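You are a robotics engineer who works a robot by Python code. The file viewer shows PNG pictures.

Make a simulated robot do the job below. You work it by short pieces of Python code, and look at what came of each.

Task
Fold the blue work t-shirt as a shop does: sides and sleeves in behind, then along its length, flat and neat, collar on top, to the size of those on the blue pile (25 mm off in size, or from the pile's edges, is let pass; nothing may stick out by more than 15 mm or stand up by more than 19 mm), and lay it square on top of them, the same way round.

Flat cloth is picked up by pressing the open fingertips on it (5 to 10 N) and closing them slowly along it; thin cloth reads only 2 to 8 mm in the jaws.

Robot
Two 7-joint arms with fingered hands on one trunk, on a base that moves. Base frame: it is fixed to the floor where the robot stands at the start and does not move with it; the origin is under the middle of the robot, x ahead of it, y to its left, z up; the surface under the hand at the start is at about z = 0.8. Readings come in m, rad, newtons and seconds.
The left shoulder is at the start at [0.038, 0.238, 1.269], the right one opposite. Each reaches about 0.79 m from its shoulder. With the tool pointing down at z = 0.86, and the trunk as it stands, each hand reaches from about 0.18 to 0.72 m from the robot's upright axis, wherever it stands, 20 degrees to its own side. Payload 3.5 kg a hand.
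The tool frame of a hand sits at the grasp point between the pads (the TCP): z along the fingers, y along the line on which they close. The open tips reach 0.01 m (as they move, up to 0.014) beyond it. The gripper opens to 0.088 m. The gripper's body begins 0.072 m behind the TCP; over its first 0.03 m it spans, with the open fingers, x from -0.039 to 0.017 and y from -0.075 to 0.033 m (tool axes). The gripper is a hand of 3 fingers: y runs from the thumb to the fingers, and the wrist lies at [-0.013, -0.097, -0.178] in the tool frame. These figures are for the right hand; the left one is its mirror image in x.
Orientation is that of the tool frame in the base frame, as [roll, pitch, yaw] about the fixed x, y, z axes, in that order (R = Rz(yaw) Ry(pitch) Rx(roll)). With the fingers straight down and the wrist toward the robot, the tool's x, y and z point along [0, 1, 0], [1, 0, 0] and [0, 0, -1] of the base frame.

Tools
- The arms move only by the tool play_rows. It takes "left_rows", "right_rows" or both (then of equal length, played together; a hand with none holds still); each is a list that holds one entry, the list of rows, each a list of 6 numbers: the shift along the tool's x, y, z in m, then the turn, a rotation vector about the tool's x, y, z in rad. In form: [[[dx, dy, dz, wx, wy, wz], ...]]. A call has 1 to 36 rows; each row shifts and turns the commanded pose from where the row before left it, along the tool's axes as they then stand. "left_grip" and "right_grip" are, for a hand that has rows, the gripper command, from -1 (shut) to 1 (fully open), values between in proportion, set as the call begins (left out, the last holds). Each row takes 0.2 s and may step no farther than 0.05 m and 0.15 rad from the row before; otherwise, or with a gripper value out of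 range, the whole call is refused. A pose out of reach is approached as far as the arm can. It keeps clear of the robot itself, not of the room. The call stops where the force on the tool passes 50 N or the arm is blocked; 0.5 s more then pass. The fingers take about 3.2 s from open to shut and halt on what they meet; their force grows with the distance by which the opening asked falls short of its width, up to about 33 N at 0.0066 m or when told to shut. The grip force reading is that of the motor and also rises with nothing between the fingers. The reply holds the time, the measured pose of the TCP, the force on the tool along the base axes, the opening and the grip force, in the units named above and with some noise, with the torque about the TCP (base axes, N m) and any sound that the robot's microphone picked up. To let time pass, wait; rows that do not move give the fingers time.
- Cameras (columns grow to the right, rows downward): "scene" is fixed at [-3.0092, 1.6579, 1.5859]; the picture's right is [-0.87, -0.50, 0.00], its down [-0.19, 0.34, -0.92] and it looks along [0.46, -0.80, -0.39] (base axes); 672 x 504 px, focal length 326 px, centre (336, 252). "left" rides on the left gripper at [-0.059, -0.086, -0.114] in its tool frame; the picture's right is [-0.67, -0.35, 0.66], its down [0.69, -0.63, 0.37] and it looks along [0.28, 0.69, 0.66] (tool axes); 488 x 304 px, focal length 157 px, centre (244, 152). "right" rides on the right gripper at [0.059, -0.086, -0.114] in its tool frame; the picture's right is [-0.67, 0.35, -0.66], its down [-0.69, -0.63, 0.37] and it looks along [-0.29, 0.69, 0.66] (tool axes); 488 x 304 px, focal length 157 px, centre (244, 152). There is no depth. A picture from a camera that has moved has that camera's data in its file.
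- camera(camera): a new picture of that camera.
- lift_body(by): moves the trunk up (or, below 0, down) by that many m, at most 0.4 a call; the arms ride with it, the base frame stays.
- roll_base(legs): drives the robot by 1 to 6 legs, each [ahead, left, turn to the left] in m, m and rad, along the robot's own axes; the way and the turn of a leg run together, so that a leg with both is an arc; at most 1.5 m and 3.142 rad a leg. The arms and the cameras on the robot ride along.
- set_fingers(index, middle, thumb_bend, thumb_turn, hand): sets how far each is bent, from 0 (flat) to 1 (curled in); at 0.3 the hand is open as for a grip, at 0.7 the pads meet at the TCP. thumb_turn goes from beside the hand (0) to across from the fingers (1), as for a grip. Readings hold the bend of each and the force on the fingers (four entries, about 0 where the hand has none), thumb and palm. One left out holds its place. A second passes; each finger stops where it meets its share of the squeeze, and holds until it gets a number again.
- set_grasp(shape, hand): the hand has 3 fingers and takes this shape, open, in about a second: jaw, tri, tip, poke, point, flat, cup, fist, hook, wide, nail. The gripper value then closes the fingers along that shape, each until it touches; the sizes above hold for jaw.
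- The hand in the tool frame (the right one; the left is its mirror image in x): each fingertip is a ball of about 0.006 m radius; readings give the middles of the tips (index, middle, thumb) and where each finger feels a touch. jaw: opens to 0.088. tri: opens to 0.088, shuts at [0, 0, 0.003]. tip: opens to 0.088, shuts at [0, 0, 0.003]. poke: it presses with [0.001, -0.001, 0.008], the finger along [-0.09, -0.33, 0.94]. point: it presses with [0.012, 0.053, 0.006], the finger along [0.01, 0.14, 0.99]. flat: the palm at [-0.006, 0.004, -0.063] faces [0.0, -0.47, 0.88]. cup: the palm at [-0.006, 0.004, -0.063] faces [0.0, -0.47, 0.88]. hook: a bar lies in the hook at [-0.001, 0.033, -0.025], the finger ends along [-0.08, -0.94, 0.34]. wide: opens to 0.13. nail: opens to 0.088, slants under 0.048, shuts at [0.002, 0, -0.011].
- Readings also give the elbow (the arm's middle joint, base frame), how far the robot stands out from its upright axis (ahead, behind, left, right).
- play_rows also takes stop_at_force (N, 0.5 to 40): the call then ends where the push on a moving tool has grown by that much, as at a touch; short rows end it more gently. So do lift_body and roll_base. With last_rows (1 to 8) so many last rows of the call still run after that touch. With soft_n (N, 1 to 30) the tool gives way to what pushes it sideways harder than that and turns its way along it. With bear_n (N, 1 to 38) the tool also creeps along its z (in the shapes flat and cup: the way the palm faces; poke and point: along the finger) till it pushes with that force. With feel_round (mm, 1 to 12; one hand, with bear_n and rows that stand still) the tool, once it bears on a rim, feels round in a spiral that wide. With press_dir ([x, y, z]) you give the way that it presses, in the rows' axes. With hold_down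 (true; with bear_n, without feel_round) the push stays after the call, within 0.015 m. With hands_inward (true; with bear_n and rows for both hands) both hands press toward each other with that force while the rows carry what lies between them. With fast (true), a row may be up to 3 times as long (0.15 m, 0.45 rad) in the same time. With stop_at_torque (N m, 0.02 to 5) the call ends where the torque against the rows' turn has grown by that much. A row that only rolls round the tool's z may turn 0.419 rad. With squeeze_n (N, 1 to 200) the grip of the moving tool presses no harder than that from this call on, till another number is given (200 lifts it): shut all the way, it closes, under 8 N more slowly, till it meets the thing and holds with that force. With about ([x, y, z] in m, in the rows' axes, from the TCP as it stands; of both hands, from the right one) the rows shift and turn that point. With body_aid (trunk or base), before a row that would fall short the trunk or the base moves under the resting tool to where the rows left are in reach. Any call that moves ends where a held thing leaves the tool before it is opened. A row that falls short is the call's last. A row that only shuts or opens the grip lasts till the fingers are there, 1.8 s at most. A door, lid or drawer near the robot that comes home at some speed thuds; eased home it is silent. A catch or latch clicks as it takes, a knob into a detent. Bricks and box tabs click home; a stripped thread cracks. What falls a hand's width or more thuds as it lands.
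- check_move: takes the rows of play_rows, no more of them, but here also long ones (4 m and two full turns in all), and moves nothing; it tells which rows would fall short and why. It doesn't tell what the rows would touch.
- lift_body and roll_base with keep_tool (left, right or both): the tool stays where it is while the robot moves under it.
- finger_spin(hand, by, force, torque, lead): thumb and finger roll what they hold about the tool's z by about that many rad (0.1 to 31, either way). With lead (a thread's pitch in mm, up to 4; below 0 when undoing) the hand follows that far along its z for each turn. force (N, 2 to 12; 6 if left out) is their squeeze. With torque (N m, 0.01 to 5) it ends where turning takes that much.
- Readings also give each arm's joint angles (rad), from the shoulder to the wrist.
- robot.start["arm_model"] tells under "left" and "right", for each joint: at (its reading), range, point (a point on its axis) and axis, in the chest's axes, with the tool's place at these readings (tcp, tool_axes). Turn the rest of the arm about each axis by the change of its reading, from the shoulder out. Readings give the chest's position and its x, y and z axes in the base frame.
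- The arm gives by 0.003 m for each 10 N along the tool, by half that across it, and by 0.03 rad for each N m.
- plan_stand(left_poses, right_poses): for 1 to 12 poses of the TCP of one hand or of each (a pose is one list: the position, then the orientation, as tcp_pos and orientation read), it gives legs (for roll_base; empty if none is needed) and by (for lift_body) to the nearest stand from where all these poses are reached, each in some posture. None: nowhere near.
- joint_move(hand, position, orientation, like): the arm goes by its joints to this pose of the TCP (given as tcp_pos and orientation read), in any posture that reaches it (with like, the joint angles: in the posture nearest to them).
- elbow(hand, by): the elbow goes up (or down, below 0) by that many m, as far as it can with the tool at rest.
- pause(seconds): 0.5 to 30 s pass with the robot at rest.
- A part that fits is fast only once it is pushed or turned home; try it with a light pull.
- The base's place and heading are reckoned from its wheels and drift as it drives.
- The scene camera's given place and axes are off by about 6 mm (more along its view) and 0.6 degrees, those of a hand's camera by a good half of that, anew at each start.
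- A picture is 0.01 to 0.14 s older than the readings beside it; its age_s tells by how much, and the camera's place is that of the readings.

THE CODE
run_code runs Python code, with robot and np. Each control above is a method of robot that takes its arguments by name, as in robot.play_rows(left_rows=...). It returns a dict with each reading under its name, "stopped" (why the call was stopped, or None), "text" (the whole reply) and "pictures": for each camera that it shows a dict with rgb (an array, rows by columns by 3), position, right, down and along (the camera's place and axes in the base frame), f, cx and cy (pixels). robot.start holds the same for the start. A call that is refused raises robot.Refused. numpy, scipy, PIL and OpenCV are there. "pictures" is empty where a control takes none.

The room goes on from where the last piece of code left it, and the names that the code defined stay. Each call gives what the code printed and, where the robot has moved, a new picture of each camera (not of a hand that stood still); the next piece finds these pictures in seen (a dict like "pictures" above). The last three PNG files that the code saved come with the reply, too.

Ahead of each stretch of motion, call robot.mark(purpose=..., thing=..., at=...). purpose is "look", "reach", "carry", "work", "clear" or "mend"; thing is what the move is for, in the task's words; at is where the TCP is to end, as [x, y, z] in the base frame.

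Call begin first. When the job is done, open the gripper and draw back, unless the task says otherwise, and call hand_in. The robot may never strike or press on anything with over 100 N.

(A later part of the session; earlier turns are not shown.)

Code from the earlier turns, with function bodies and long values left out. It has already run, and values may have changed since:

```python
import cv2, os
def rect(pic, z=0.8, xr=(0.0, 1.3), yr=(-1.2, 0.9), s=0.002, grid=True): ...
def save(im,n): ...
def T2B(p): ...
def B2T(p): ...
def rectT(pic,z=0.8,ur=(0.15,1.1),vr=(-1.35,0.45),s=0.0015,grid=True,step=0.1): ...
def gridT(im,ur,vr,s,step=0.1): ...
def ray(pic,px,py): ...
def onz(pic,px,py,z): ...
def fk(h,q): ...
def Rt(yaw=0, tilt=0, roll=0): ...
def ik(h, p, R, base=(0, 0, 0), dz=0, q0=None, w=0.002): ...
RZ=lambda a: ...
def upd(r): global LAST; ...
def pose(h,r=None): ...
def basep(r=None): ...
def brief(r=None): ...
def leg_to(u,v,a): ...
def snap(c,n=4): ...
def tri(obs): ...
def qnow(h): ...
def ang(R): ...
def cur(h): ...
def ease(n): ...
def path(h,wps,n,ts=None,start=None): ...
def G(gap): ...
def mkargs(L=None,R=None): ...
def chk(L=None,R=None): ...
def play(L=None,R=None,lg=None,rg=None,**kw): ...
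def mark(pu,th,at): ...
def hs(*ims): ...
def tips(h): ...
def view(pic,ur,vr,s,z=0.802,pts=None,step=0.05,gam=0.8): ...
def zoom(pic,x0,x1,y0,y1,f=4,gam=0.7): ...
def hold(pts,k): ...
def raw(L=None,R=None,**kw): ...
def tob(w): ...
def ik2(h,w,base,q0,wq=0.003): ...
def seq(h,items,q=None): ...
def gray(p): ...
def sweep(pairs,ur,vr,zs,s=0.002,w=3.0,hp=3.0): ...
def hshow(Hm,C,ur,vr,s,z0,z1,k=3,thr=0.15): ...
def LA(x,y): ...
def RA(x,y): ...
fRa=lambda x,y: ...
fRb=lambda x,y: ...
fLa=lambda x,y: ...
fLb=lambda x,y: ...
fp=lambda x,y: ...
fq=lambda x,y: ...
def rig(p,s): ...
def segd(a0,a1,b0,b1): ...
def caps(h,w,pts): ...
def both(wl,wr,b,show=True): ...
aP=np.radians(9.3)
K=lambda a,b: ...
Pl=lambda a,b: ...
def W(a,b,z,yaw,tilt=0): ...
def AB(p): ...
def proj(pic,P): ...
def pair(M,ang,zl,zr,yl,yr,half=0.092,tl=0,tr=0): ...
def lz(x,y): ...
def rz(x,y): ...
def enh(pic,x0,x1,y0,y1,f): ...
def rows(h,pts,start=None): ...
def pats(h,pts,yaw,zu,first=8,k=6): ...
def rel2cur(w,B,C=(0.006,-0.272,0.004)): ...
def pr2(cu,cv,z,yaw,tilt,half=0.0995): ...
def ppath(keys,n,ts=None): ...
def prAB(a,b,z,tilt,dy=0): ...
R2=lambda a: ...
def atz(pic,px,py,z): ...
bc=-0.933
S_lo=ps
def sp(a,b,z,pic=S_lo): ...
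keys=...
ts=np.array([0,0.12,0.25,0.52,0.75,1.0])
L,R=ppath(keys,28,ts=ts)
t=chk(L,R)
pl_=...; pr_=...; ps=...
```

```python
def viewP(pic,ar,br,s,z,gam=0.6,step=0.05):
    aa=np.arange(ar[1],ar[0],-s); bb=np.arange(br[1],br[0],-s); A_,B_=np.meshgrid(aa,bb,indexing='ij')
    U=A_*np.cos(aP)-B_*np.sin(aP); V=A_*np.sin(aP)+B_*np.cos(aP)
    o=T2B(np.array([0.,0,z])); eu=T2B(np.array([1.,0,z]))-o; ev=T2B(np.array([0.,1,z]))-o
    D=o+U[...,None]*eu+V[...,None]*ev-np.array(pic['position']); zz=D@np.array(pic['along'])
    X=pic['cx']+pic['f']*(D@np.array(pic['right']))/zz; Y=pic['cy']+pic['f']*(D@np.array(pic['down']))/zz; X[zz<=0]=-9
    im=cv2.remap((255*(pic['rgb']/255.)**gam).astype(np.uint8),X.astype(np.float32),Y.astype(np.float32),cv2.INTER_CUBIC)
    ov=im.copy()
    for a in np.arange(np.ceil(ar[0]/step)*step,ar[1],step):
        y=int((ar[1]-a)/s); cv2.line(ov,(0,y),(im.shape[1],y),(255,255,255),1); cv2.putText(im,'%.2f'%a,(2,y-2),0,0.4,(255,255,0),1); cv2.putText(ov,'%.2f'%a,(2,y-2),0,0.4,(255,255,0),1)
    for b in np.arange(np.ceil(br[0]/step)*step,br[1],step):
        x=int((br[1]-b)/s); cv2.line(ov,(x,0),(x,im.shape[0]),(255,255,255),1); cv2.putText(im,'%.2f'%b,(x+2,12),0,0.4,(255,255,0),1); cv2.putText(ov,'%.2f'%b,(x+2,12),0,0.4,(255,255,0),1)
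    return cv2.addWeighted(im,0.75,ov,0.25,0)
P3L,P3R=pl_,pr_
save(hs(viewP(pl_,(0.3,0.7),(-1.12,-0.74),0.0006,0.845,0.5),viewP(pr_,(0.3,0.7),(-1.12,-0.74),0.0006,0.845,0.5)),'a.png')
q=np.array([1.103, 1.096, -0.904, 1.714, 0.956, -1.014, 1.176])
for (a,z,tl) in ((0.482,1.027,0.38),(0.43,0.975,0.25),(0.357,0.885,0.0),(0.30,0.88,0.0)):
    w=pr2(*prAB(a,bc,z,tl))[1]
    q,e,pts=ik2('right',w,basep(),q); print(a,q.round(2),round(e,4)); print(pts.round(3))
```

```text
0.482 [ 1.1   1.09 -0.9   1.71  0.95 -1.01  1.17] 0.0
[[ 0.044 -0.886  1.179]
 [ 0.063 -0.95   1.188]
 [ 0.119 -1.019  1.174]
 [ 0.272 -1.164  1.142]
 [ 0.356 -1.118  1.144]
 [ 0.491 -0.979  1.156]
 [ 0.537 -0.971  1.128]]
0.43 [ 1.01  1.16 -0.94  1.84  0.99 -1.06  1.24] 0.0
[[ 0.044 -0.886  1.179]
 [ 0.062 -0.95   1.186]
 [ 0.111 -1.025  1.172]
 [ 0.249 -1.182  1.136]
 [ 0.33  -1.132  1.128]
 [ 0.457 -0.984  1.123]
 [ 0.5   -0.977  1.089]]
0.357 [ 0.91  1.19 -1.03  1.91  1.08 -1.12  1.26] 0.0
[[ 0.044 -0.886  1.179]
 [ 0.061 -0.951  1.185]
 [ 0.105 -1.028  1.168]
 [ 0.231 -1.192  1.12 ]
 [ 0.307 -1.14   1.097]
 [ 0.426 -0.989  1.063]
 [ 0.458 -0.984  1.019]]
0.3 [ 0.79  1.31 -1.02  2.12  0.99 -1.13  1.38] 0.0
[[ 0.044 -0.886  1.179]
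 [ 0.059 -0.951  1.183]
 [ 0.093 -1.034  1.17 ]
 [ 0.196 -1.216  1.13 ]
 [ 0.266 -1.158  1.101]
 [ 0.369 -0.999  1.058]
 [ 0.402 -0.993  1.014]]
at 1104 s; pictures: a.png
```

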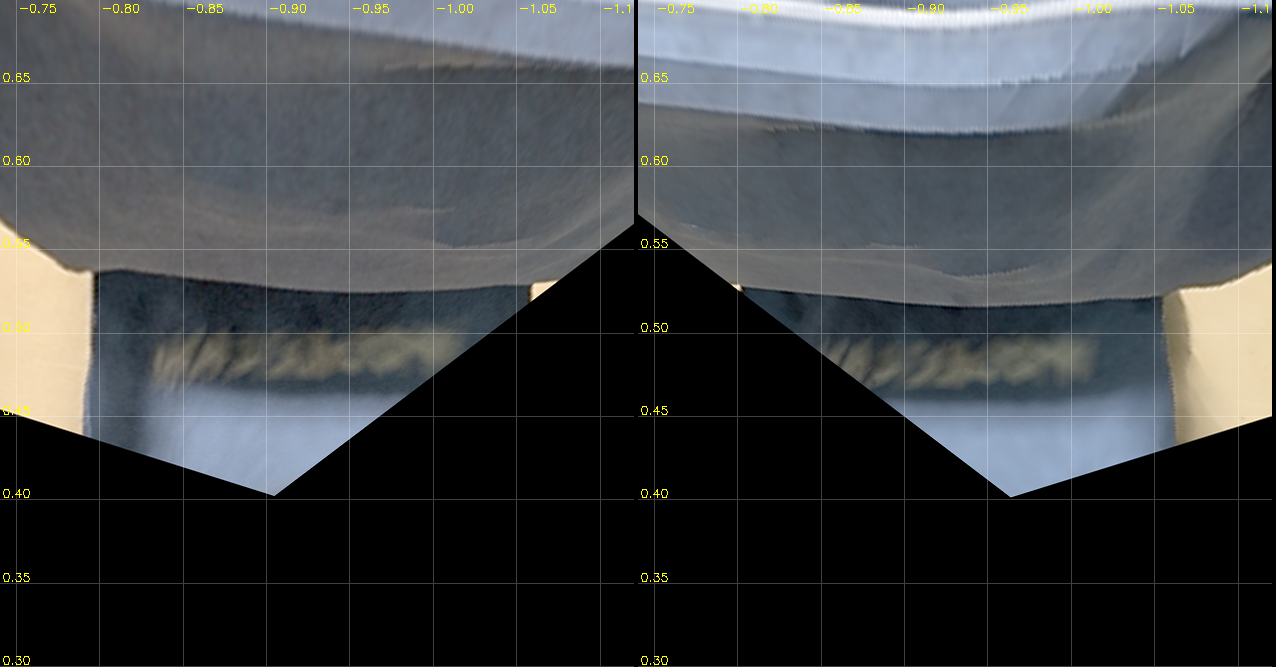

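```python
r=upd(robot.elbow(hand='right',by=-0.10)); brief()
bc=-0.928
keys=[prAB(0.432,bc-0.002,0.975,0.22),prAB(0.390,bc,0.922,0.08)]
L,R=ppath(keys,12); t=chk(L,R)
if 'short' not in t and cur('right')[2]>1.0:
    r=play(L,R)
    ps=snap('scene',10); pl_=snap('left',3); pr_=snap('right',3)
    save(zoom(ps,110,170,145,195,16,0.8),'a.png'); save(zoom(pl_,0,488,0,304,2,0.6),'b.png'); save(zoom(pr_,0,488,0,304,2,0.6),'c.png')
```

```text
t 1105.0 stopped None base [ 0.    -0.712  0.003] chest z 1.1832
left [ 0.6114 -0.7452  1.0265] roll,tilt,yaw [-0.003  0.384  0.16 ] F [-1.5  1.5 -1.2] gap 0.0003 gf 17.5 ff [0.0, 0.0, 0.0, 0.1, 0.0, 0.0] elb [ 0.308 -0.544  1.028] q [1.091, -0.01, -0.553, 1.428, 0.344, -1.918, 1.545]
right [ 0.6438 -0.9423  1.0253] roll,tilt,yaw [0.    0.374 0.161] F [-0.2  1.4  2.8] gap 0.0 gf 17.9 ff [0.0, 0.0, 0.0, 0.1, 0.0, 0.1] elb [ 0.267 -1.125  1.051] q [0.843, 0.799, -0.394, 1.698, 0.946, -1.297, 0.888]
left_rows max step 0.016 0.035
right_rows max step 0.016 0.034
every row is in reach
left fingertips at the last pose, as now bent (base frame): [[0.751, -0.528, 0.921], [0.746, -0.515, 0.919], [0.736, -0.53, 0.918]]
right fingertips at the last pose, as now bent (base frame): [[0.847, -0.692, 0.921], [0.854, -0.703, 0.919], [0.838, -0.703, 0.919]]
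t 1108.5 stopped None base [ 0.    -0.712  0.003] chest z 1.1842
left [ 0.5182 -0.7552  0.9218] roll,tilt,yaw [0.002 0.077 0.164] F [-0.1  0.4 -1. ] gap 0.0003 gf 17.8 ff [0.0, 0.0, 0.0, 0.0, 0.1, 0.0] elb [ 0.267 -0.535  0.978] q [0.881, -0.033, -0.661, 1.557, 0.614, -2.176, 1.763]
right [ 0.551  -0.9507  0.922 ] roll,tilt,yaw [0.002 0.079 0.166] F [1.3 1.1 2.2] gap 0.0 gf 18.4 ff [0.0, 0.1, 0.0, 0.1, 0.0, 0.1] elb [ 0.219 -1.147  1.022] q [0.639, 0.846, -0.44, 1.864, 1.086, -1.494, 1.004]
at 1114 s; pictures: scene, right, left, a.png, b.png, c.png
```

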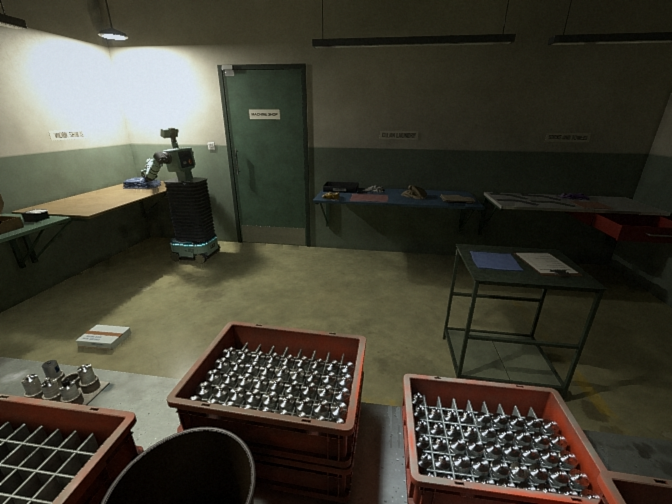

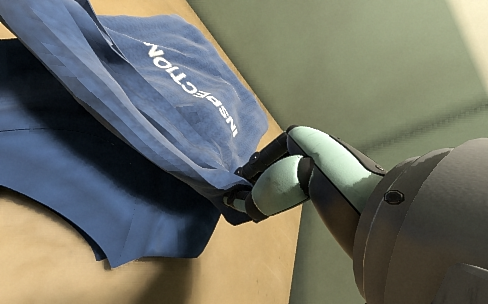

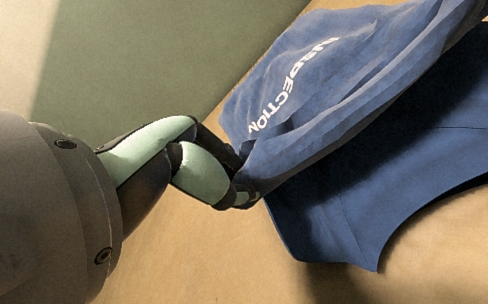

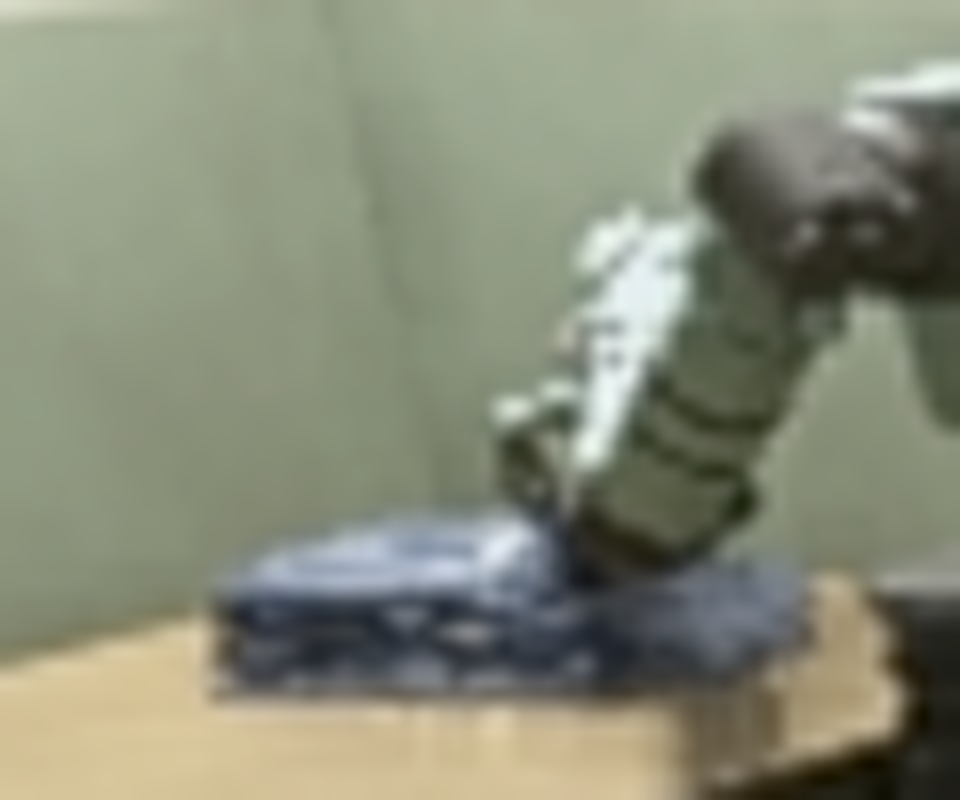

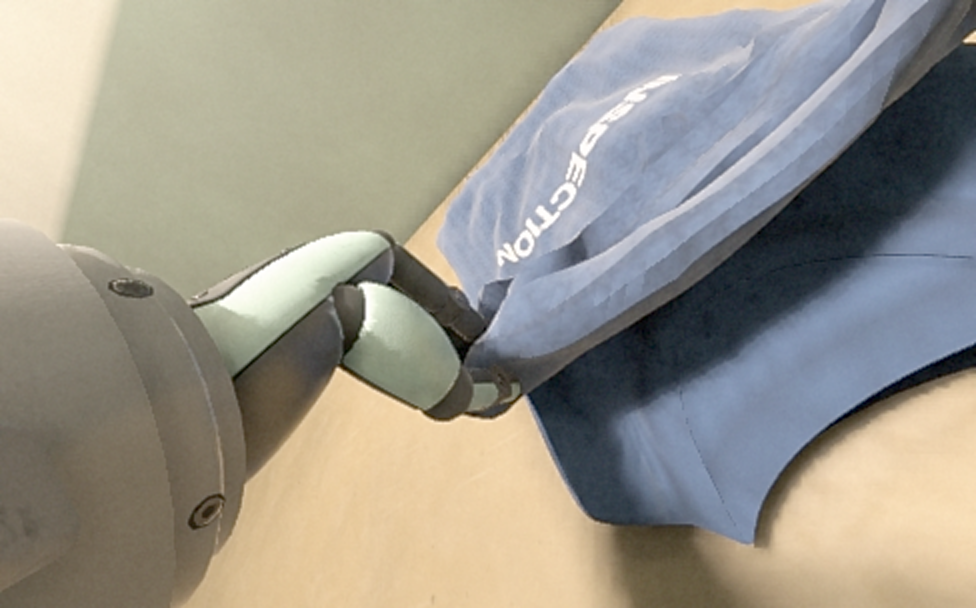

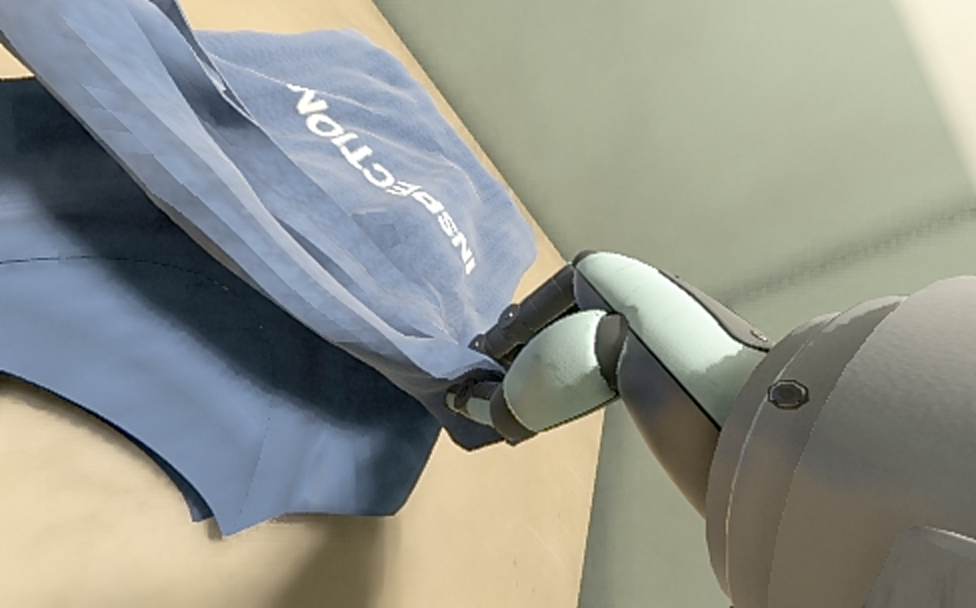

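```python
P4L,P4R=pl_,pr_
save(hs(viewP(pl_,(0.25,0.7),(-1.12,-0.74),0.0006,0.845,0.6),viewP(pr_,(0.25,0.7),(-1.12,-0.74),0.0006,0.845,0.6)),'a.png')
save(hs(viewP(pl_,(0.25,0.7),(-1.12,-0.74),0.0006,0.87,0.6),viewP(pr_,(0.25,0.7),(-1.12,-0.74),0.0006,0.87,0.6)),'b.png')
def T3(l,r_):
    P=tri([(pl_,l[0]/2,l[1]/2),(pr_,r_[0]/2,r_[1]/2)]); return np.r_[AB(P),P[2]].round(3)
print('I',T3((668,78),(472,270))); print('N',T3((503,258),(295,95))); print('farL',T3((440,235),(352,30))); print('farR',T3((625,20),(533,250)))
```

```text
I [ 0.509 -1.015  0.875]
N [ 0.492 -0.85   0.883]
farL [ 0.594 -0.81   0.892]
farR [ 0.613 -1.06   0.879]
at 1114 s; pictures: a.png, b.png
```

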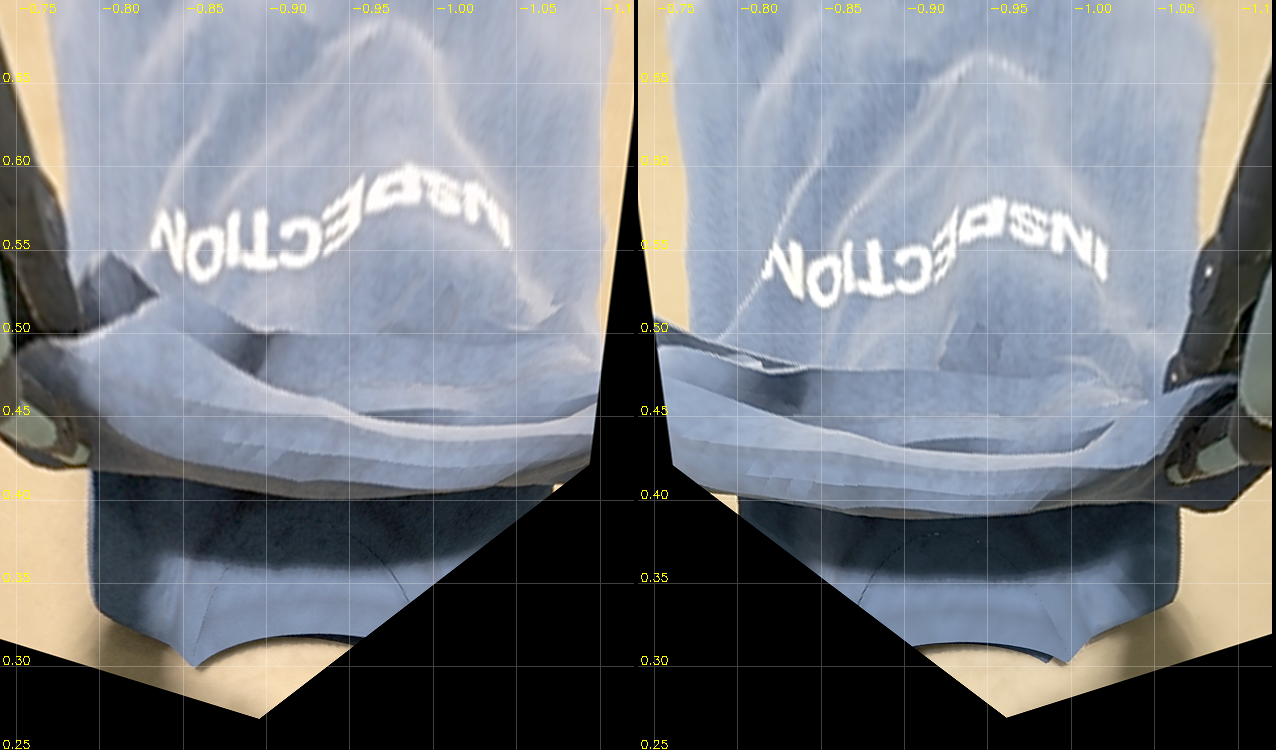

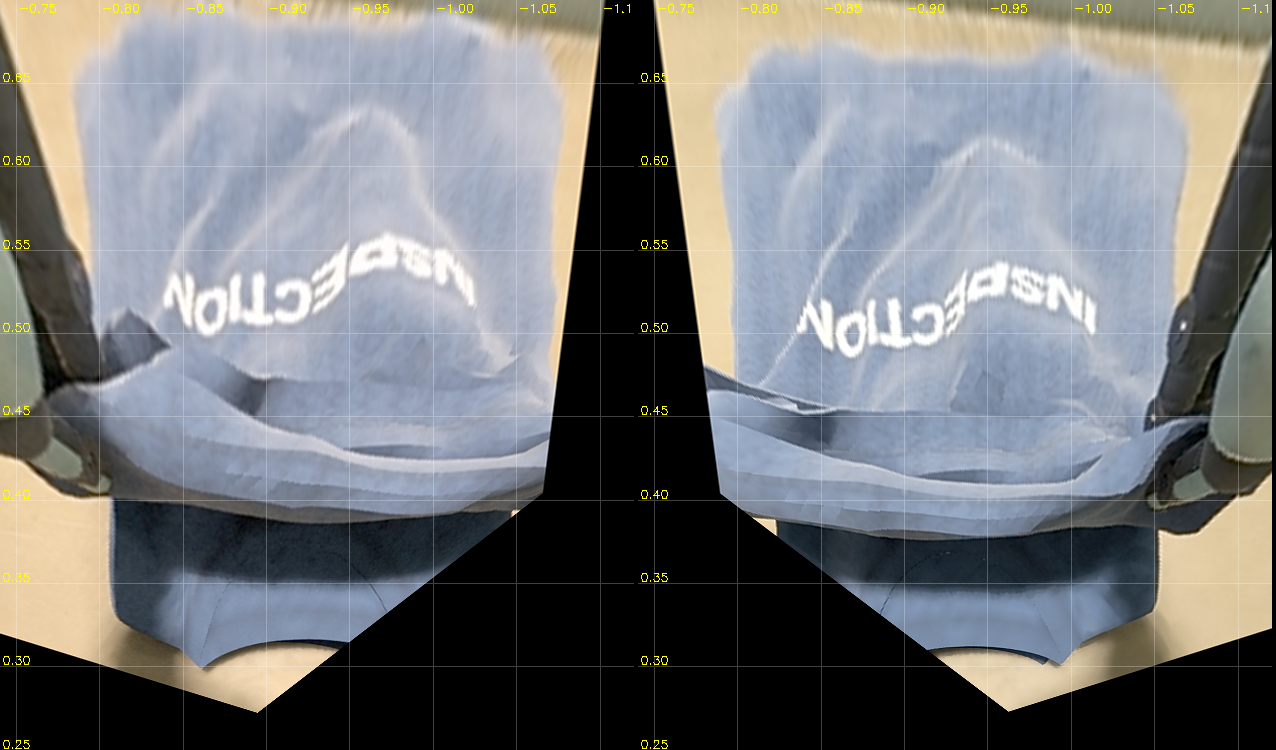

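```python
keys=[prAB(0.370,bc,0.895,0.0),prAB(0.359,bc,0.875,-0.05)]
L,R=ppath(keys,9); t=chk(L,R)
if 'short' not in t:
    r=play(L,R)
    ps=snap('scene',10); pl_=snap('left',3); pr_=snap('right',3)
    save(zoom(ps,110,170,145,195,16,0.8),'a.png'); save(zoom(pl_,0,488,0,304,2,0.6),'b.png'); save(zoom(pr_,0,488,0,304,2,0.6),'c.png')
```

```text
left_rows max step 0.008 0.019
right_rows max step 0.009 0.02
every row is in reach
left fingertips at the last pose, as now bent (base frame): [[0.724, -0.543, 0.874], [0.719, -0.53, 0.872], [0.709, -0.545, 0.874]]
right fingertips at the last pose, as now bent (base frame): [[0.82, -0.708, 0.874], [0.828, -0.719, 0.872], [0.811, -0.719, 0.874]]
t 1116.3 stopped None base [ 0.    -0.712  0.003] chest z 1.1841
left [ 0.4886 -0.7599  0.8747] roll,tilt,yaw [-0.005 -0.049  0.163] F [ 0.6  0.2 -0.4] gap 0.0003 gf 18.1 ff [0.1, 0.0, 0.0, 0.1, 0.0, 0.0] elb [ 0.256 -0.528  0.964] q [0.82, -0.019, -0.716, 1.539, 0.703, -2.164, 1.822]
right [ 0.5204 -0.9564  0.8756] roll,tilt,yaw [ 0.002 -0.047  0.159] F [ 2.  -0.2  3.9] gap 0.0 gf 18.1 ff [0.1, 0.0, 0.1, 0.1, 0.0, 0.0] elb [ 0.205 -1.151  1.012] q [0.579, 0.846, -0.483, 1.855, 1.121, -1.527, 1.021]
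at 1118 s; pictures: scene, right, left, a.png, b.png, c.png
```

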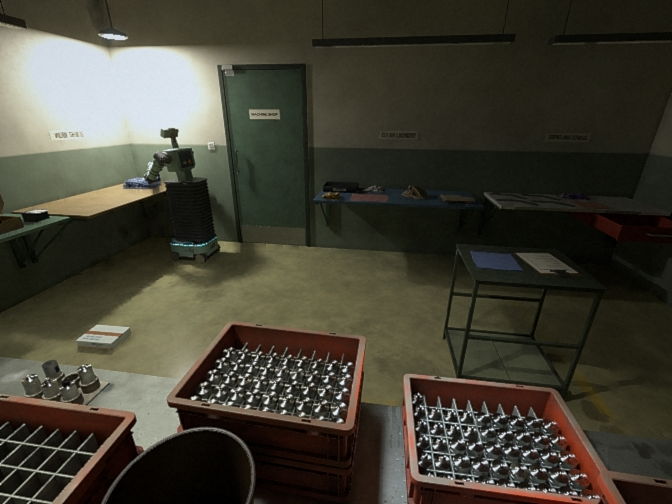

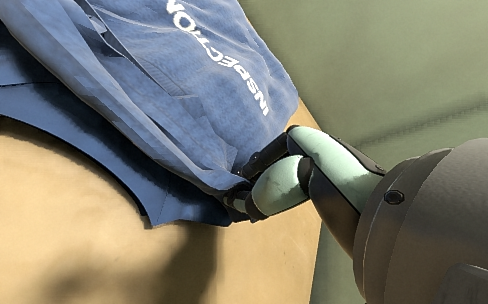

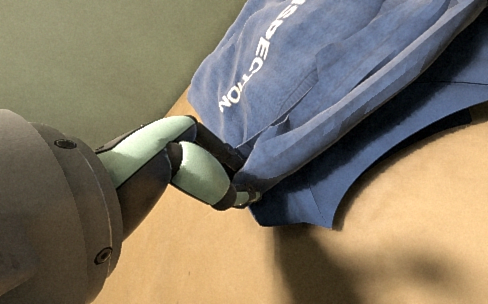

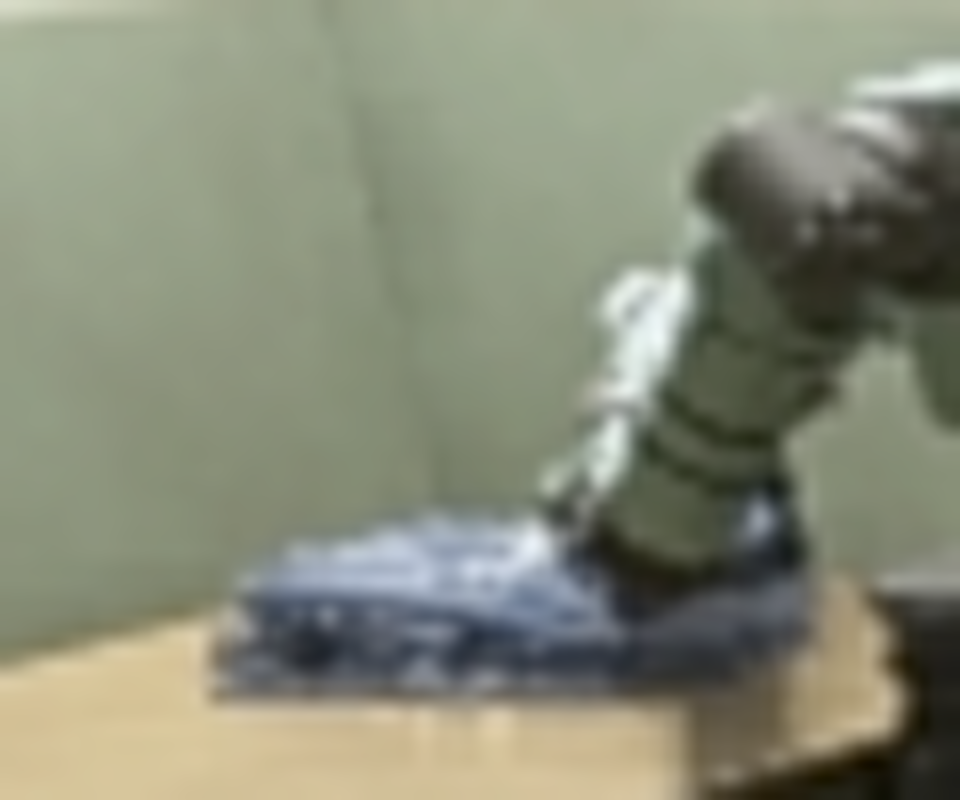

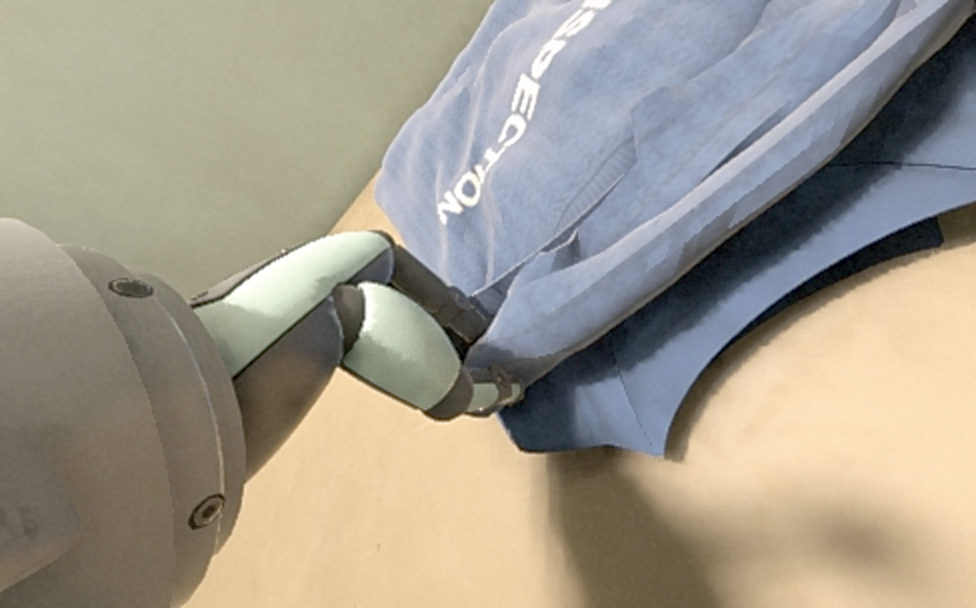

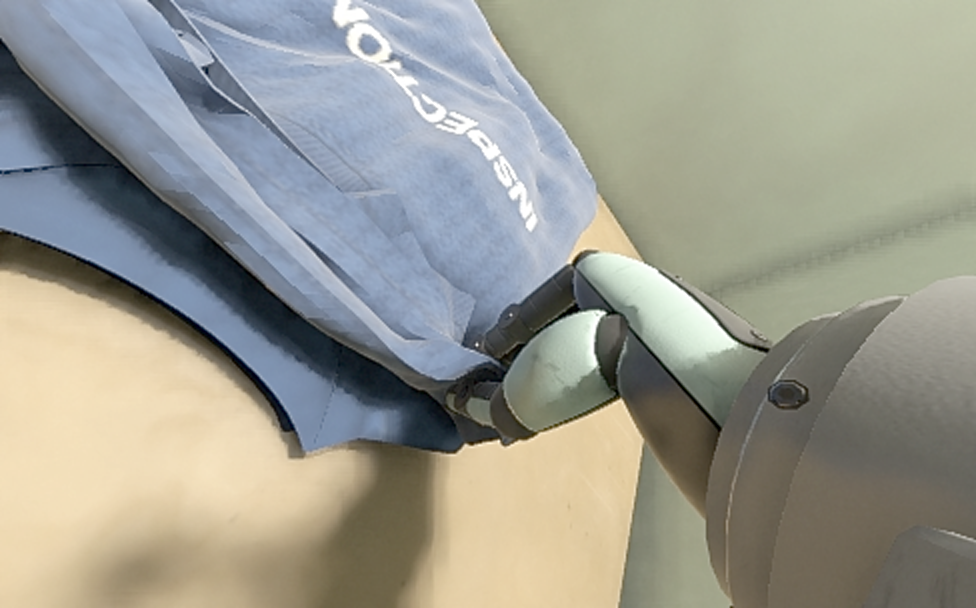

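```python
pl_=snap('left',3); pr_=snap('right',3); brief()
P5L,P5R=pl_,pr_
save(hs(viewP(pl_,(0.25,0.7),(-1.12,-0.74),0.0006,0.872,0.6),viewP(pr_,(0.25,0.7),(-1.12,-0.74),0.0006,0.872,0.6)),'a.png')
save(zoom(pl_,200,488,0,240,4,0.6),'b.png'); save(zoom(pr_,0,288,0,240,4,0.6),'c.png')
print('I/N',T3((440,212),(338,12)))
```

```text
t 1116.3 stopped None base [ 0.    -0.712  0.003] chest z 1.1841
left [ 0.4886 -0.7599  0.8747] roll,tilt,yaw [-0.005 -0.049  0.163] F [ 0.6  0.2 -0.4] gap 0.0003 gf 18.1 ff [0.1, 0.0, 0.0, 0.1, 0.0, 0.0] elb [ 0.256 -0.528  0.964] q [0.82, -0.019, -0.716, 1.539, 0.703, -2.164, 1.822]
right [ 0.5204 -0.9564  0.8756] roll,tilt,yaw [ 0.002 -0.047  0.159] F [ 2.  -0.2  3.9] gap 0.0 gf 18.1 ff [0.1, 0.0, 0.1, 0.1, 0.0, 0.0] elb [ 0.205 -1.151  1.012] q [0.579, 0.846, -0.483, 1.855, 1.121, -1.527, 1.021]
I/N [ 0.48  -0.846  0.875]
at 1118 s; pictures: a.png, b.png, c.png
```

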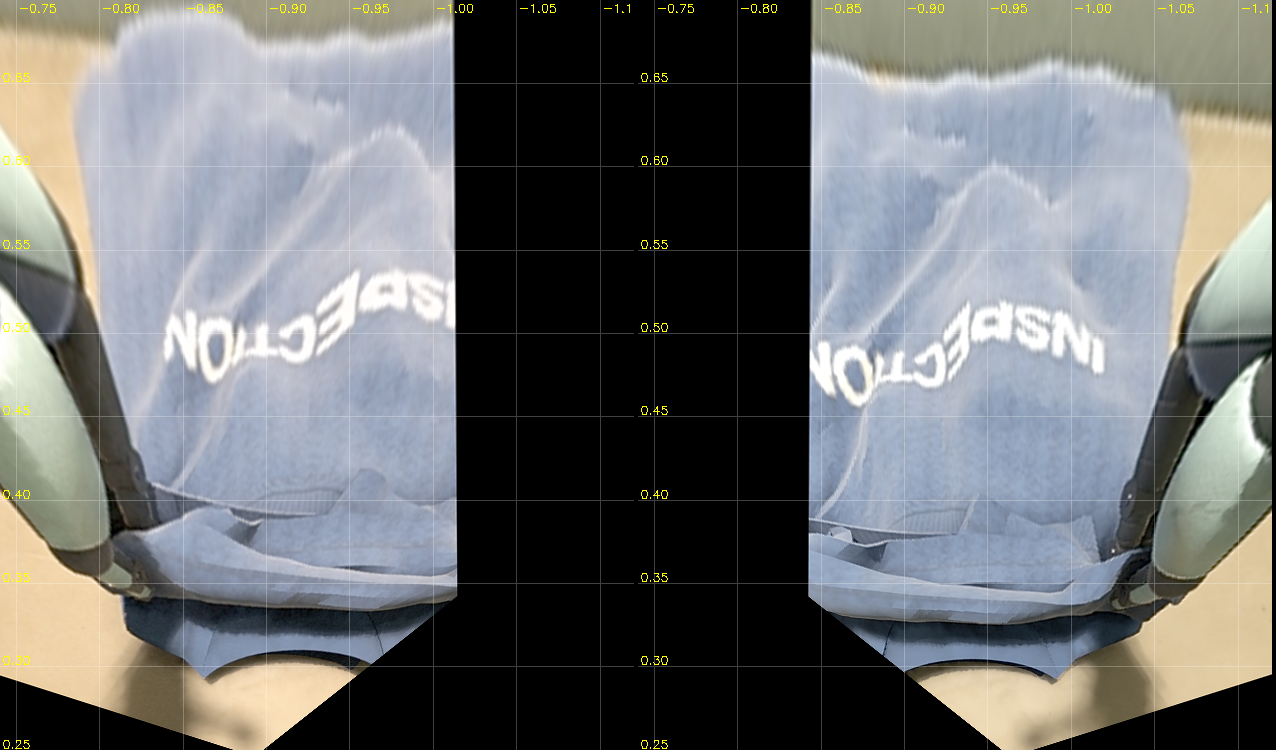

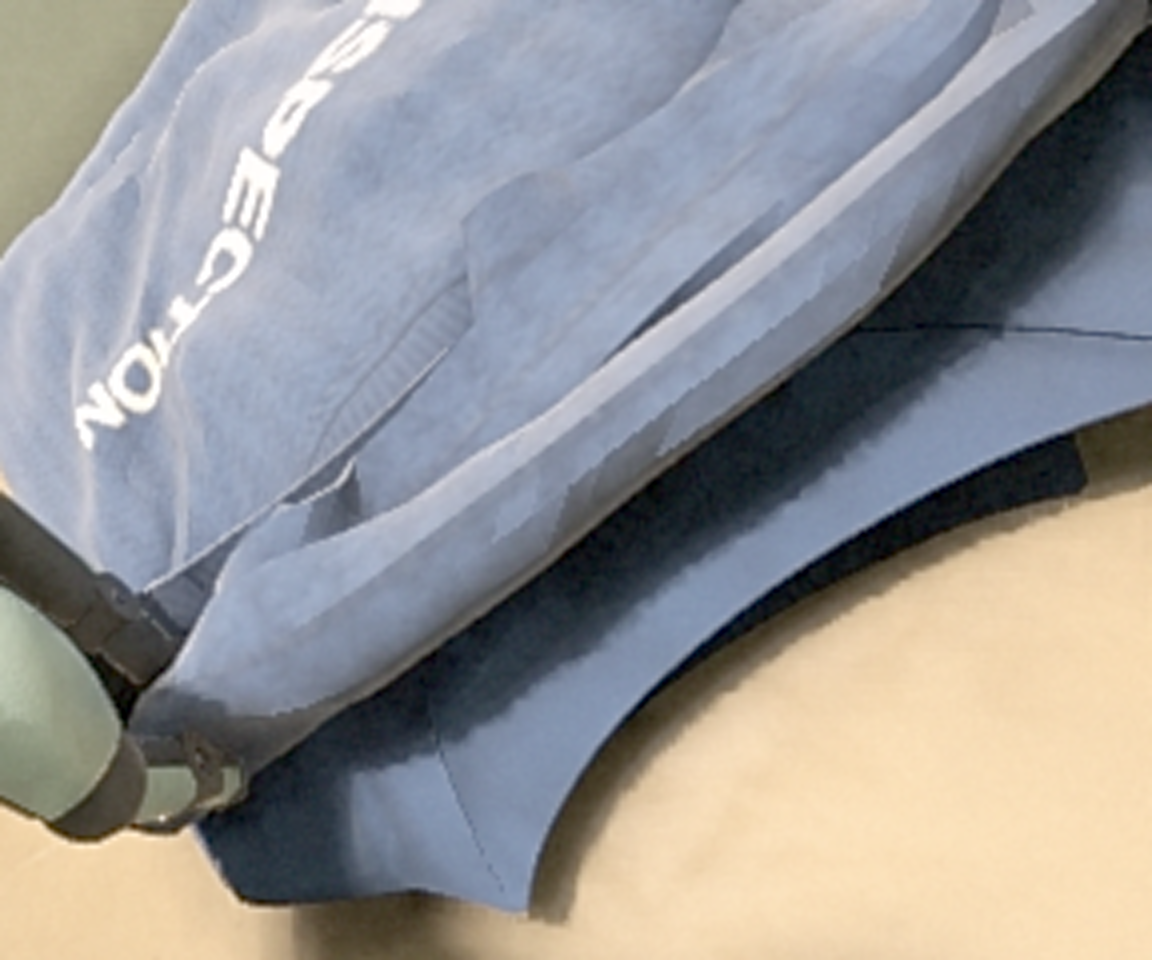

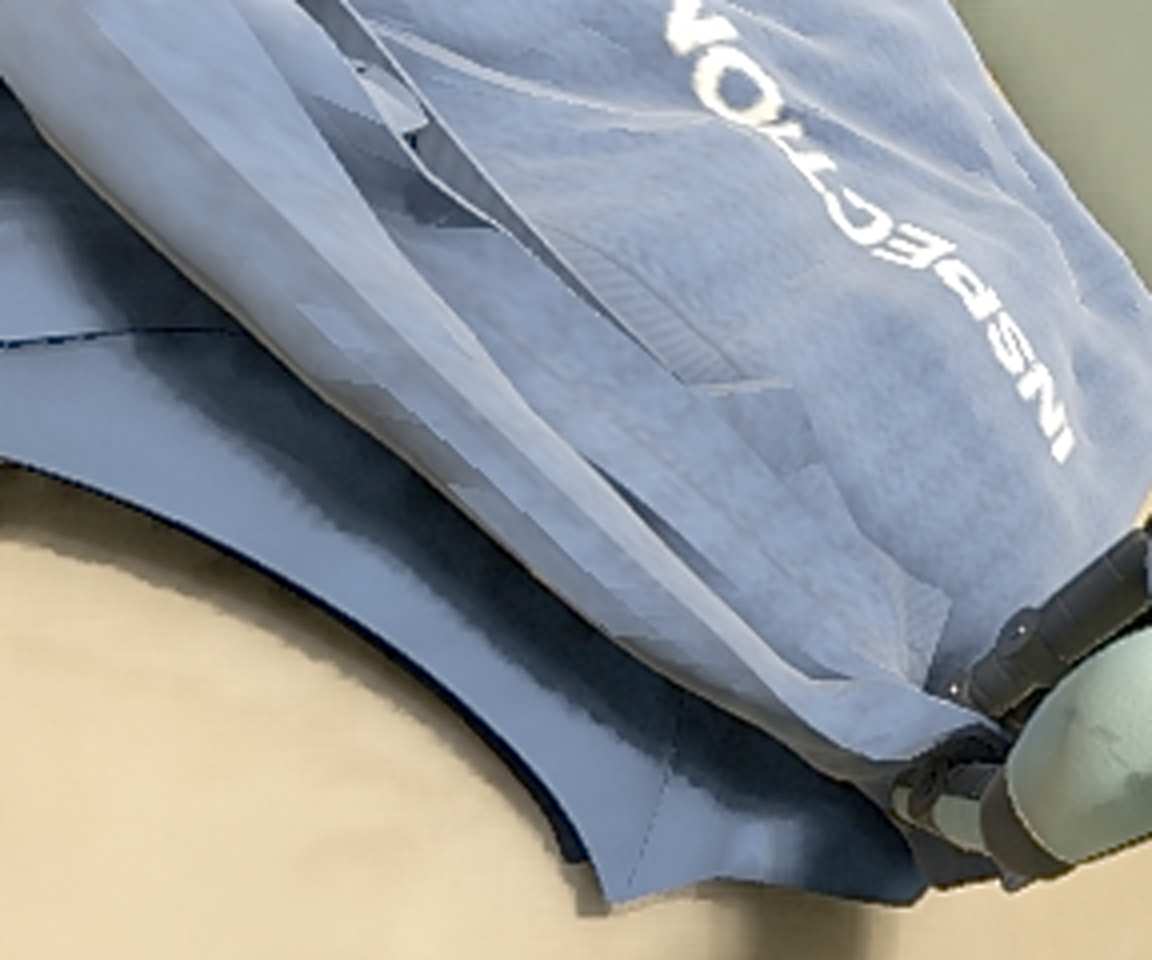

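```python
c=Pl(0.359,bc); mark('clear','the folded blue t-shirt on the pile',[c[0],c[1],0.877])
keys=[prAB(0.357,bc,0.877,0.05)]
L,R=ppath(keys,6); t=chk(L,R)
if 'short' not in t:
    r=play(L,R,lg=0.022,rg=0.022)
    pl_=snap('left',3); pr_=snap('right',3)
    save(zoom(pl_,150,488,0,260,3,0.6),'b.png'); save(zoom(pr_,0,338,0,260,3,0.6),'c.png')
```

```text
left_rows max step 0.001 0.022
right_rows max step 0.001 0.022
every row is in reach
left fingertips at the last pose, as now bent (base frame): [[0.721, -0.545, 0.876], [0.716, -0.531, 0.874], [0.706, -0.546, 0.874]]
right fingertips at the last pose, as now bent (base frame): [[0.818, -0.708, 0.875], [0.826, -0.719, 0.873], [0.81, -0.719, 0.874]]
t 1119.6 stopped None base [ 0.    -0.712  0.003] chest z 1.1841
left [ 0.4859 -0.7598  0.8772] roll,tilt,yaw [0.007 0.048 0.163] F [ 0.4  0.6 -1.8] gap 0.0191 gf 6.8 ff [0.0, 0.0, 0.0, 0.0, 0.0, 0.1] elb [ 0.251 -0.523  0.96 ] q [0.803, -0.002, -0.782, 1.587, 0.614, -2.152, 1.852]
right [ 0.5186 -0.956   0.8767] roll,tilt,yaw [0.    0.051 0.166] F [ 0.7 -1.8 -0.6] gap 0.0171 gf 7.7 ff [0.0, 0.0, 0.0, 0.1, 0.0, 0.1] elb [ 0.188 -1.156  1.004] q [0.51, 0.852, -0.459, 1.918, 0.998, -1.426, 1.002]
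at 1120 s; pictures: scene, right, left, b.png, c.png
```

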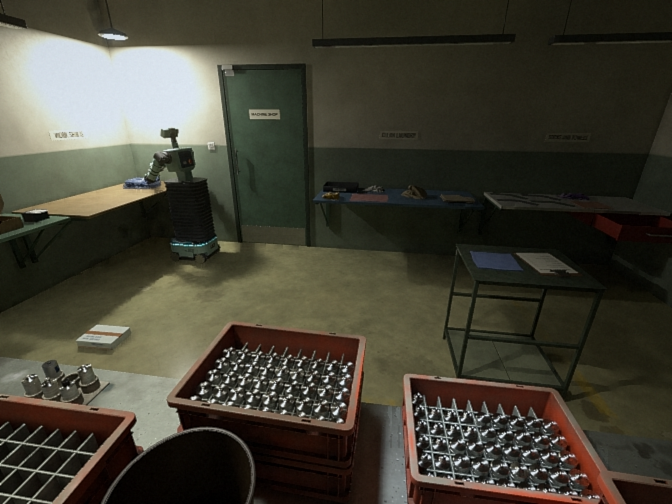

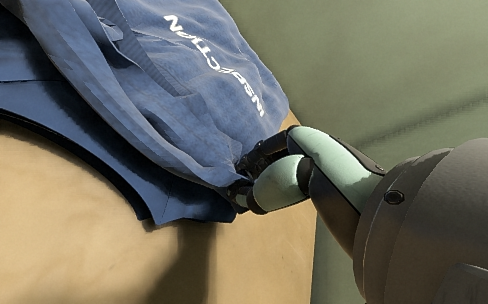

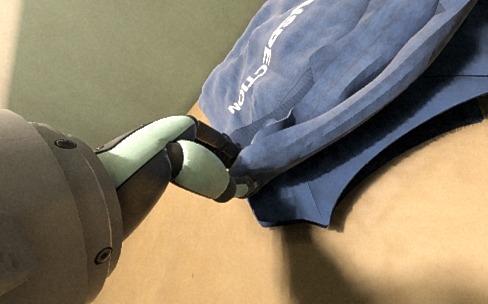

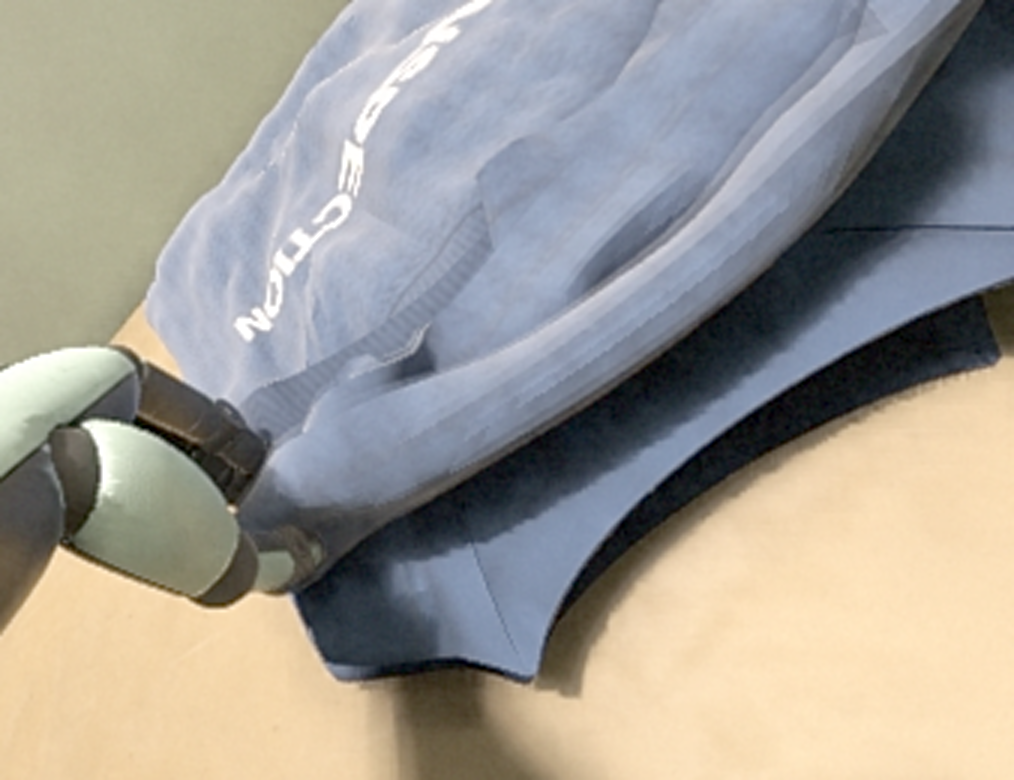

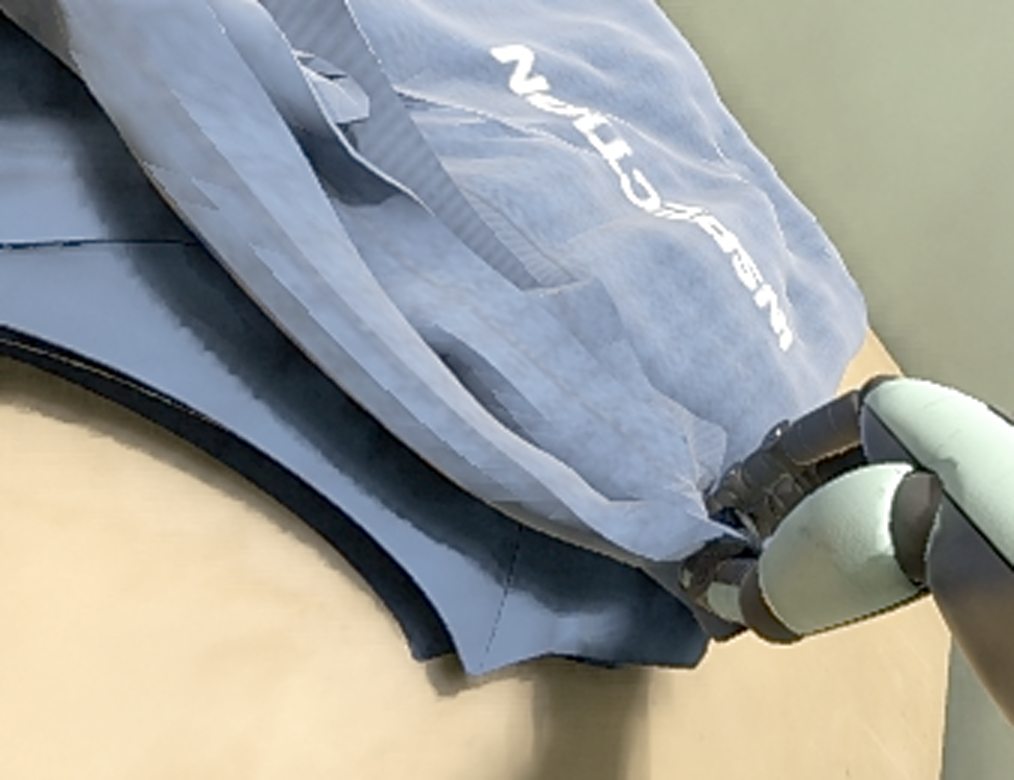

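```python
P6L,P6R=pl_,pr_
f_=lambda p,z:viewP(p,(0.26,0.46),(-1.1,-0.76),0.0005,z,0.55,0.02)
save(np.vstack([hs(f_(P4L,0.84),f_(P4R,0.84)),hs(f_(P5L,0.84),f_(P5R,0.84)),hs(f_(P6L,0.84),f_(P6R,0.84))]),'a.png')
ps=snap('scene',10); save(zoom(ps,110,170,160,195,16,0.8),'b.png')
print('N',T3((2*(150+238/3),2*330/3),(2*497/3,2*50/3)))
print('collar tip R',T3((2*(150+482/3),2*175/3),(2*597/3,2*283/3)))
```

```text
N [ 0.468 -0.851  0.879]
collar tip R [ 0.398 -0.944  0.888]
at 1120 s; pictures: a.png, b.png
```

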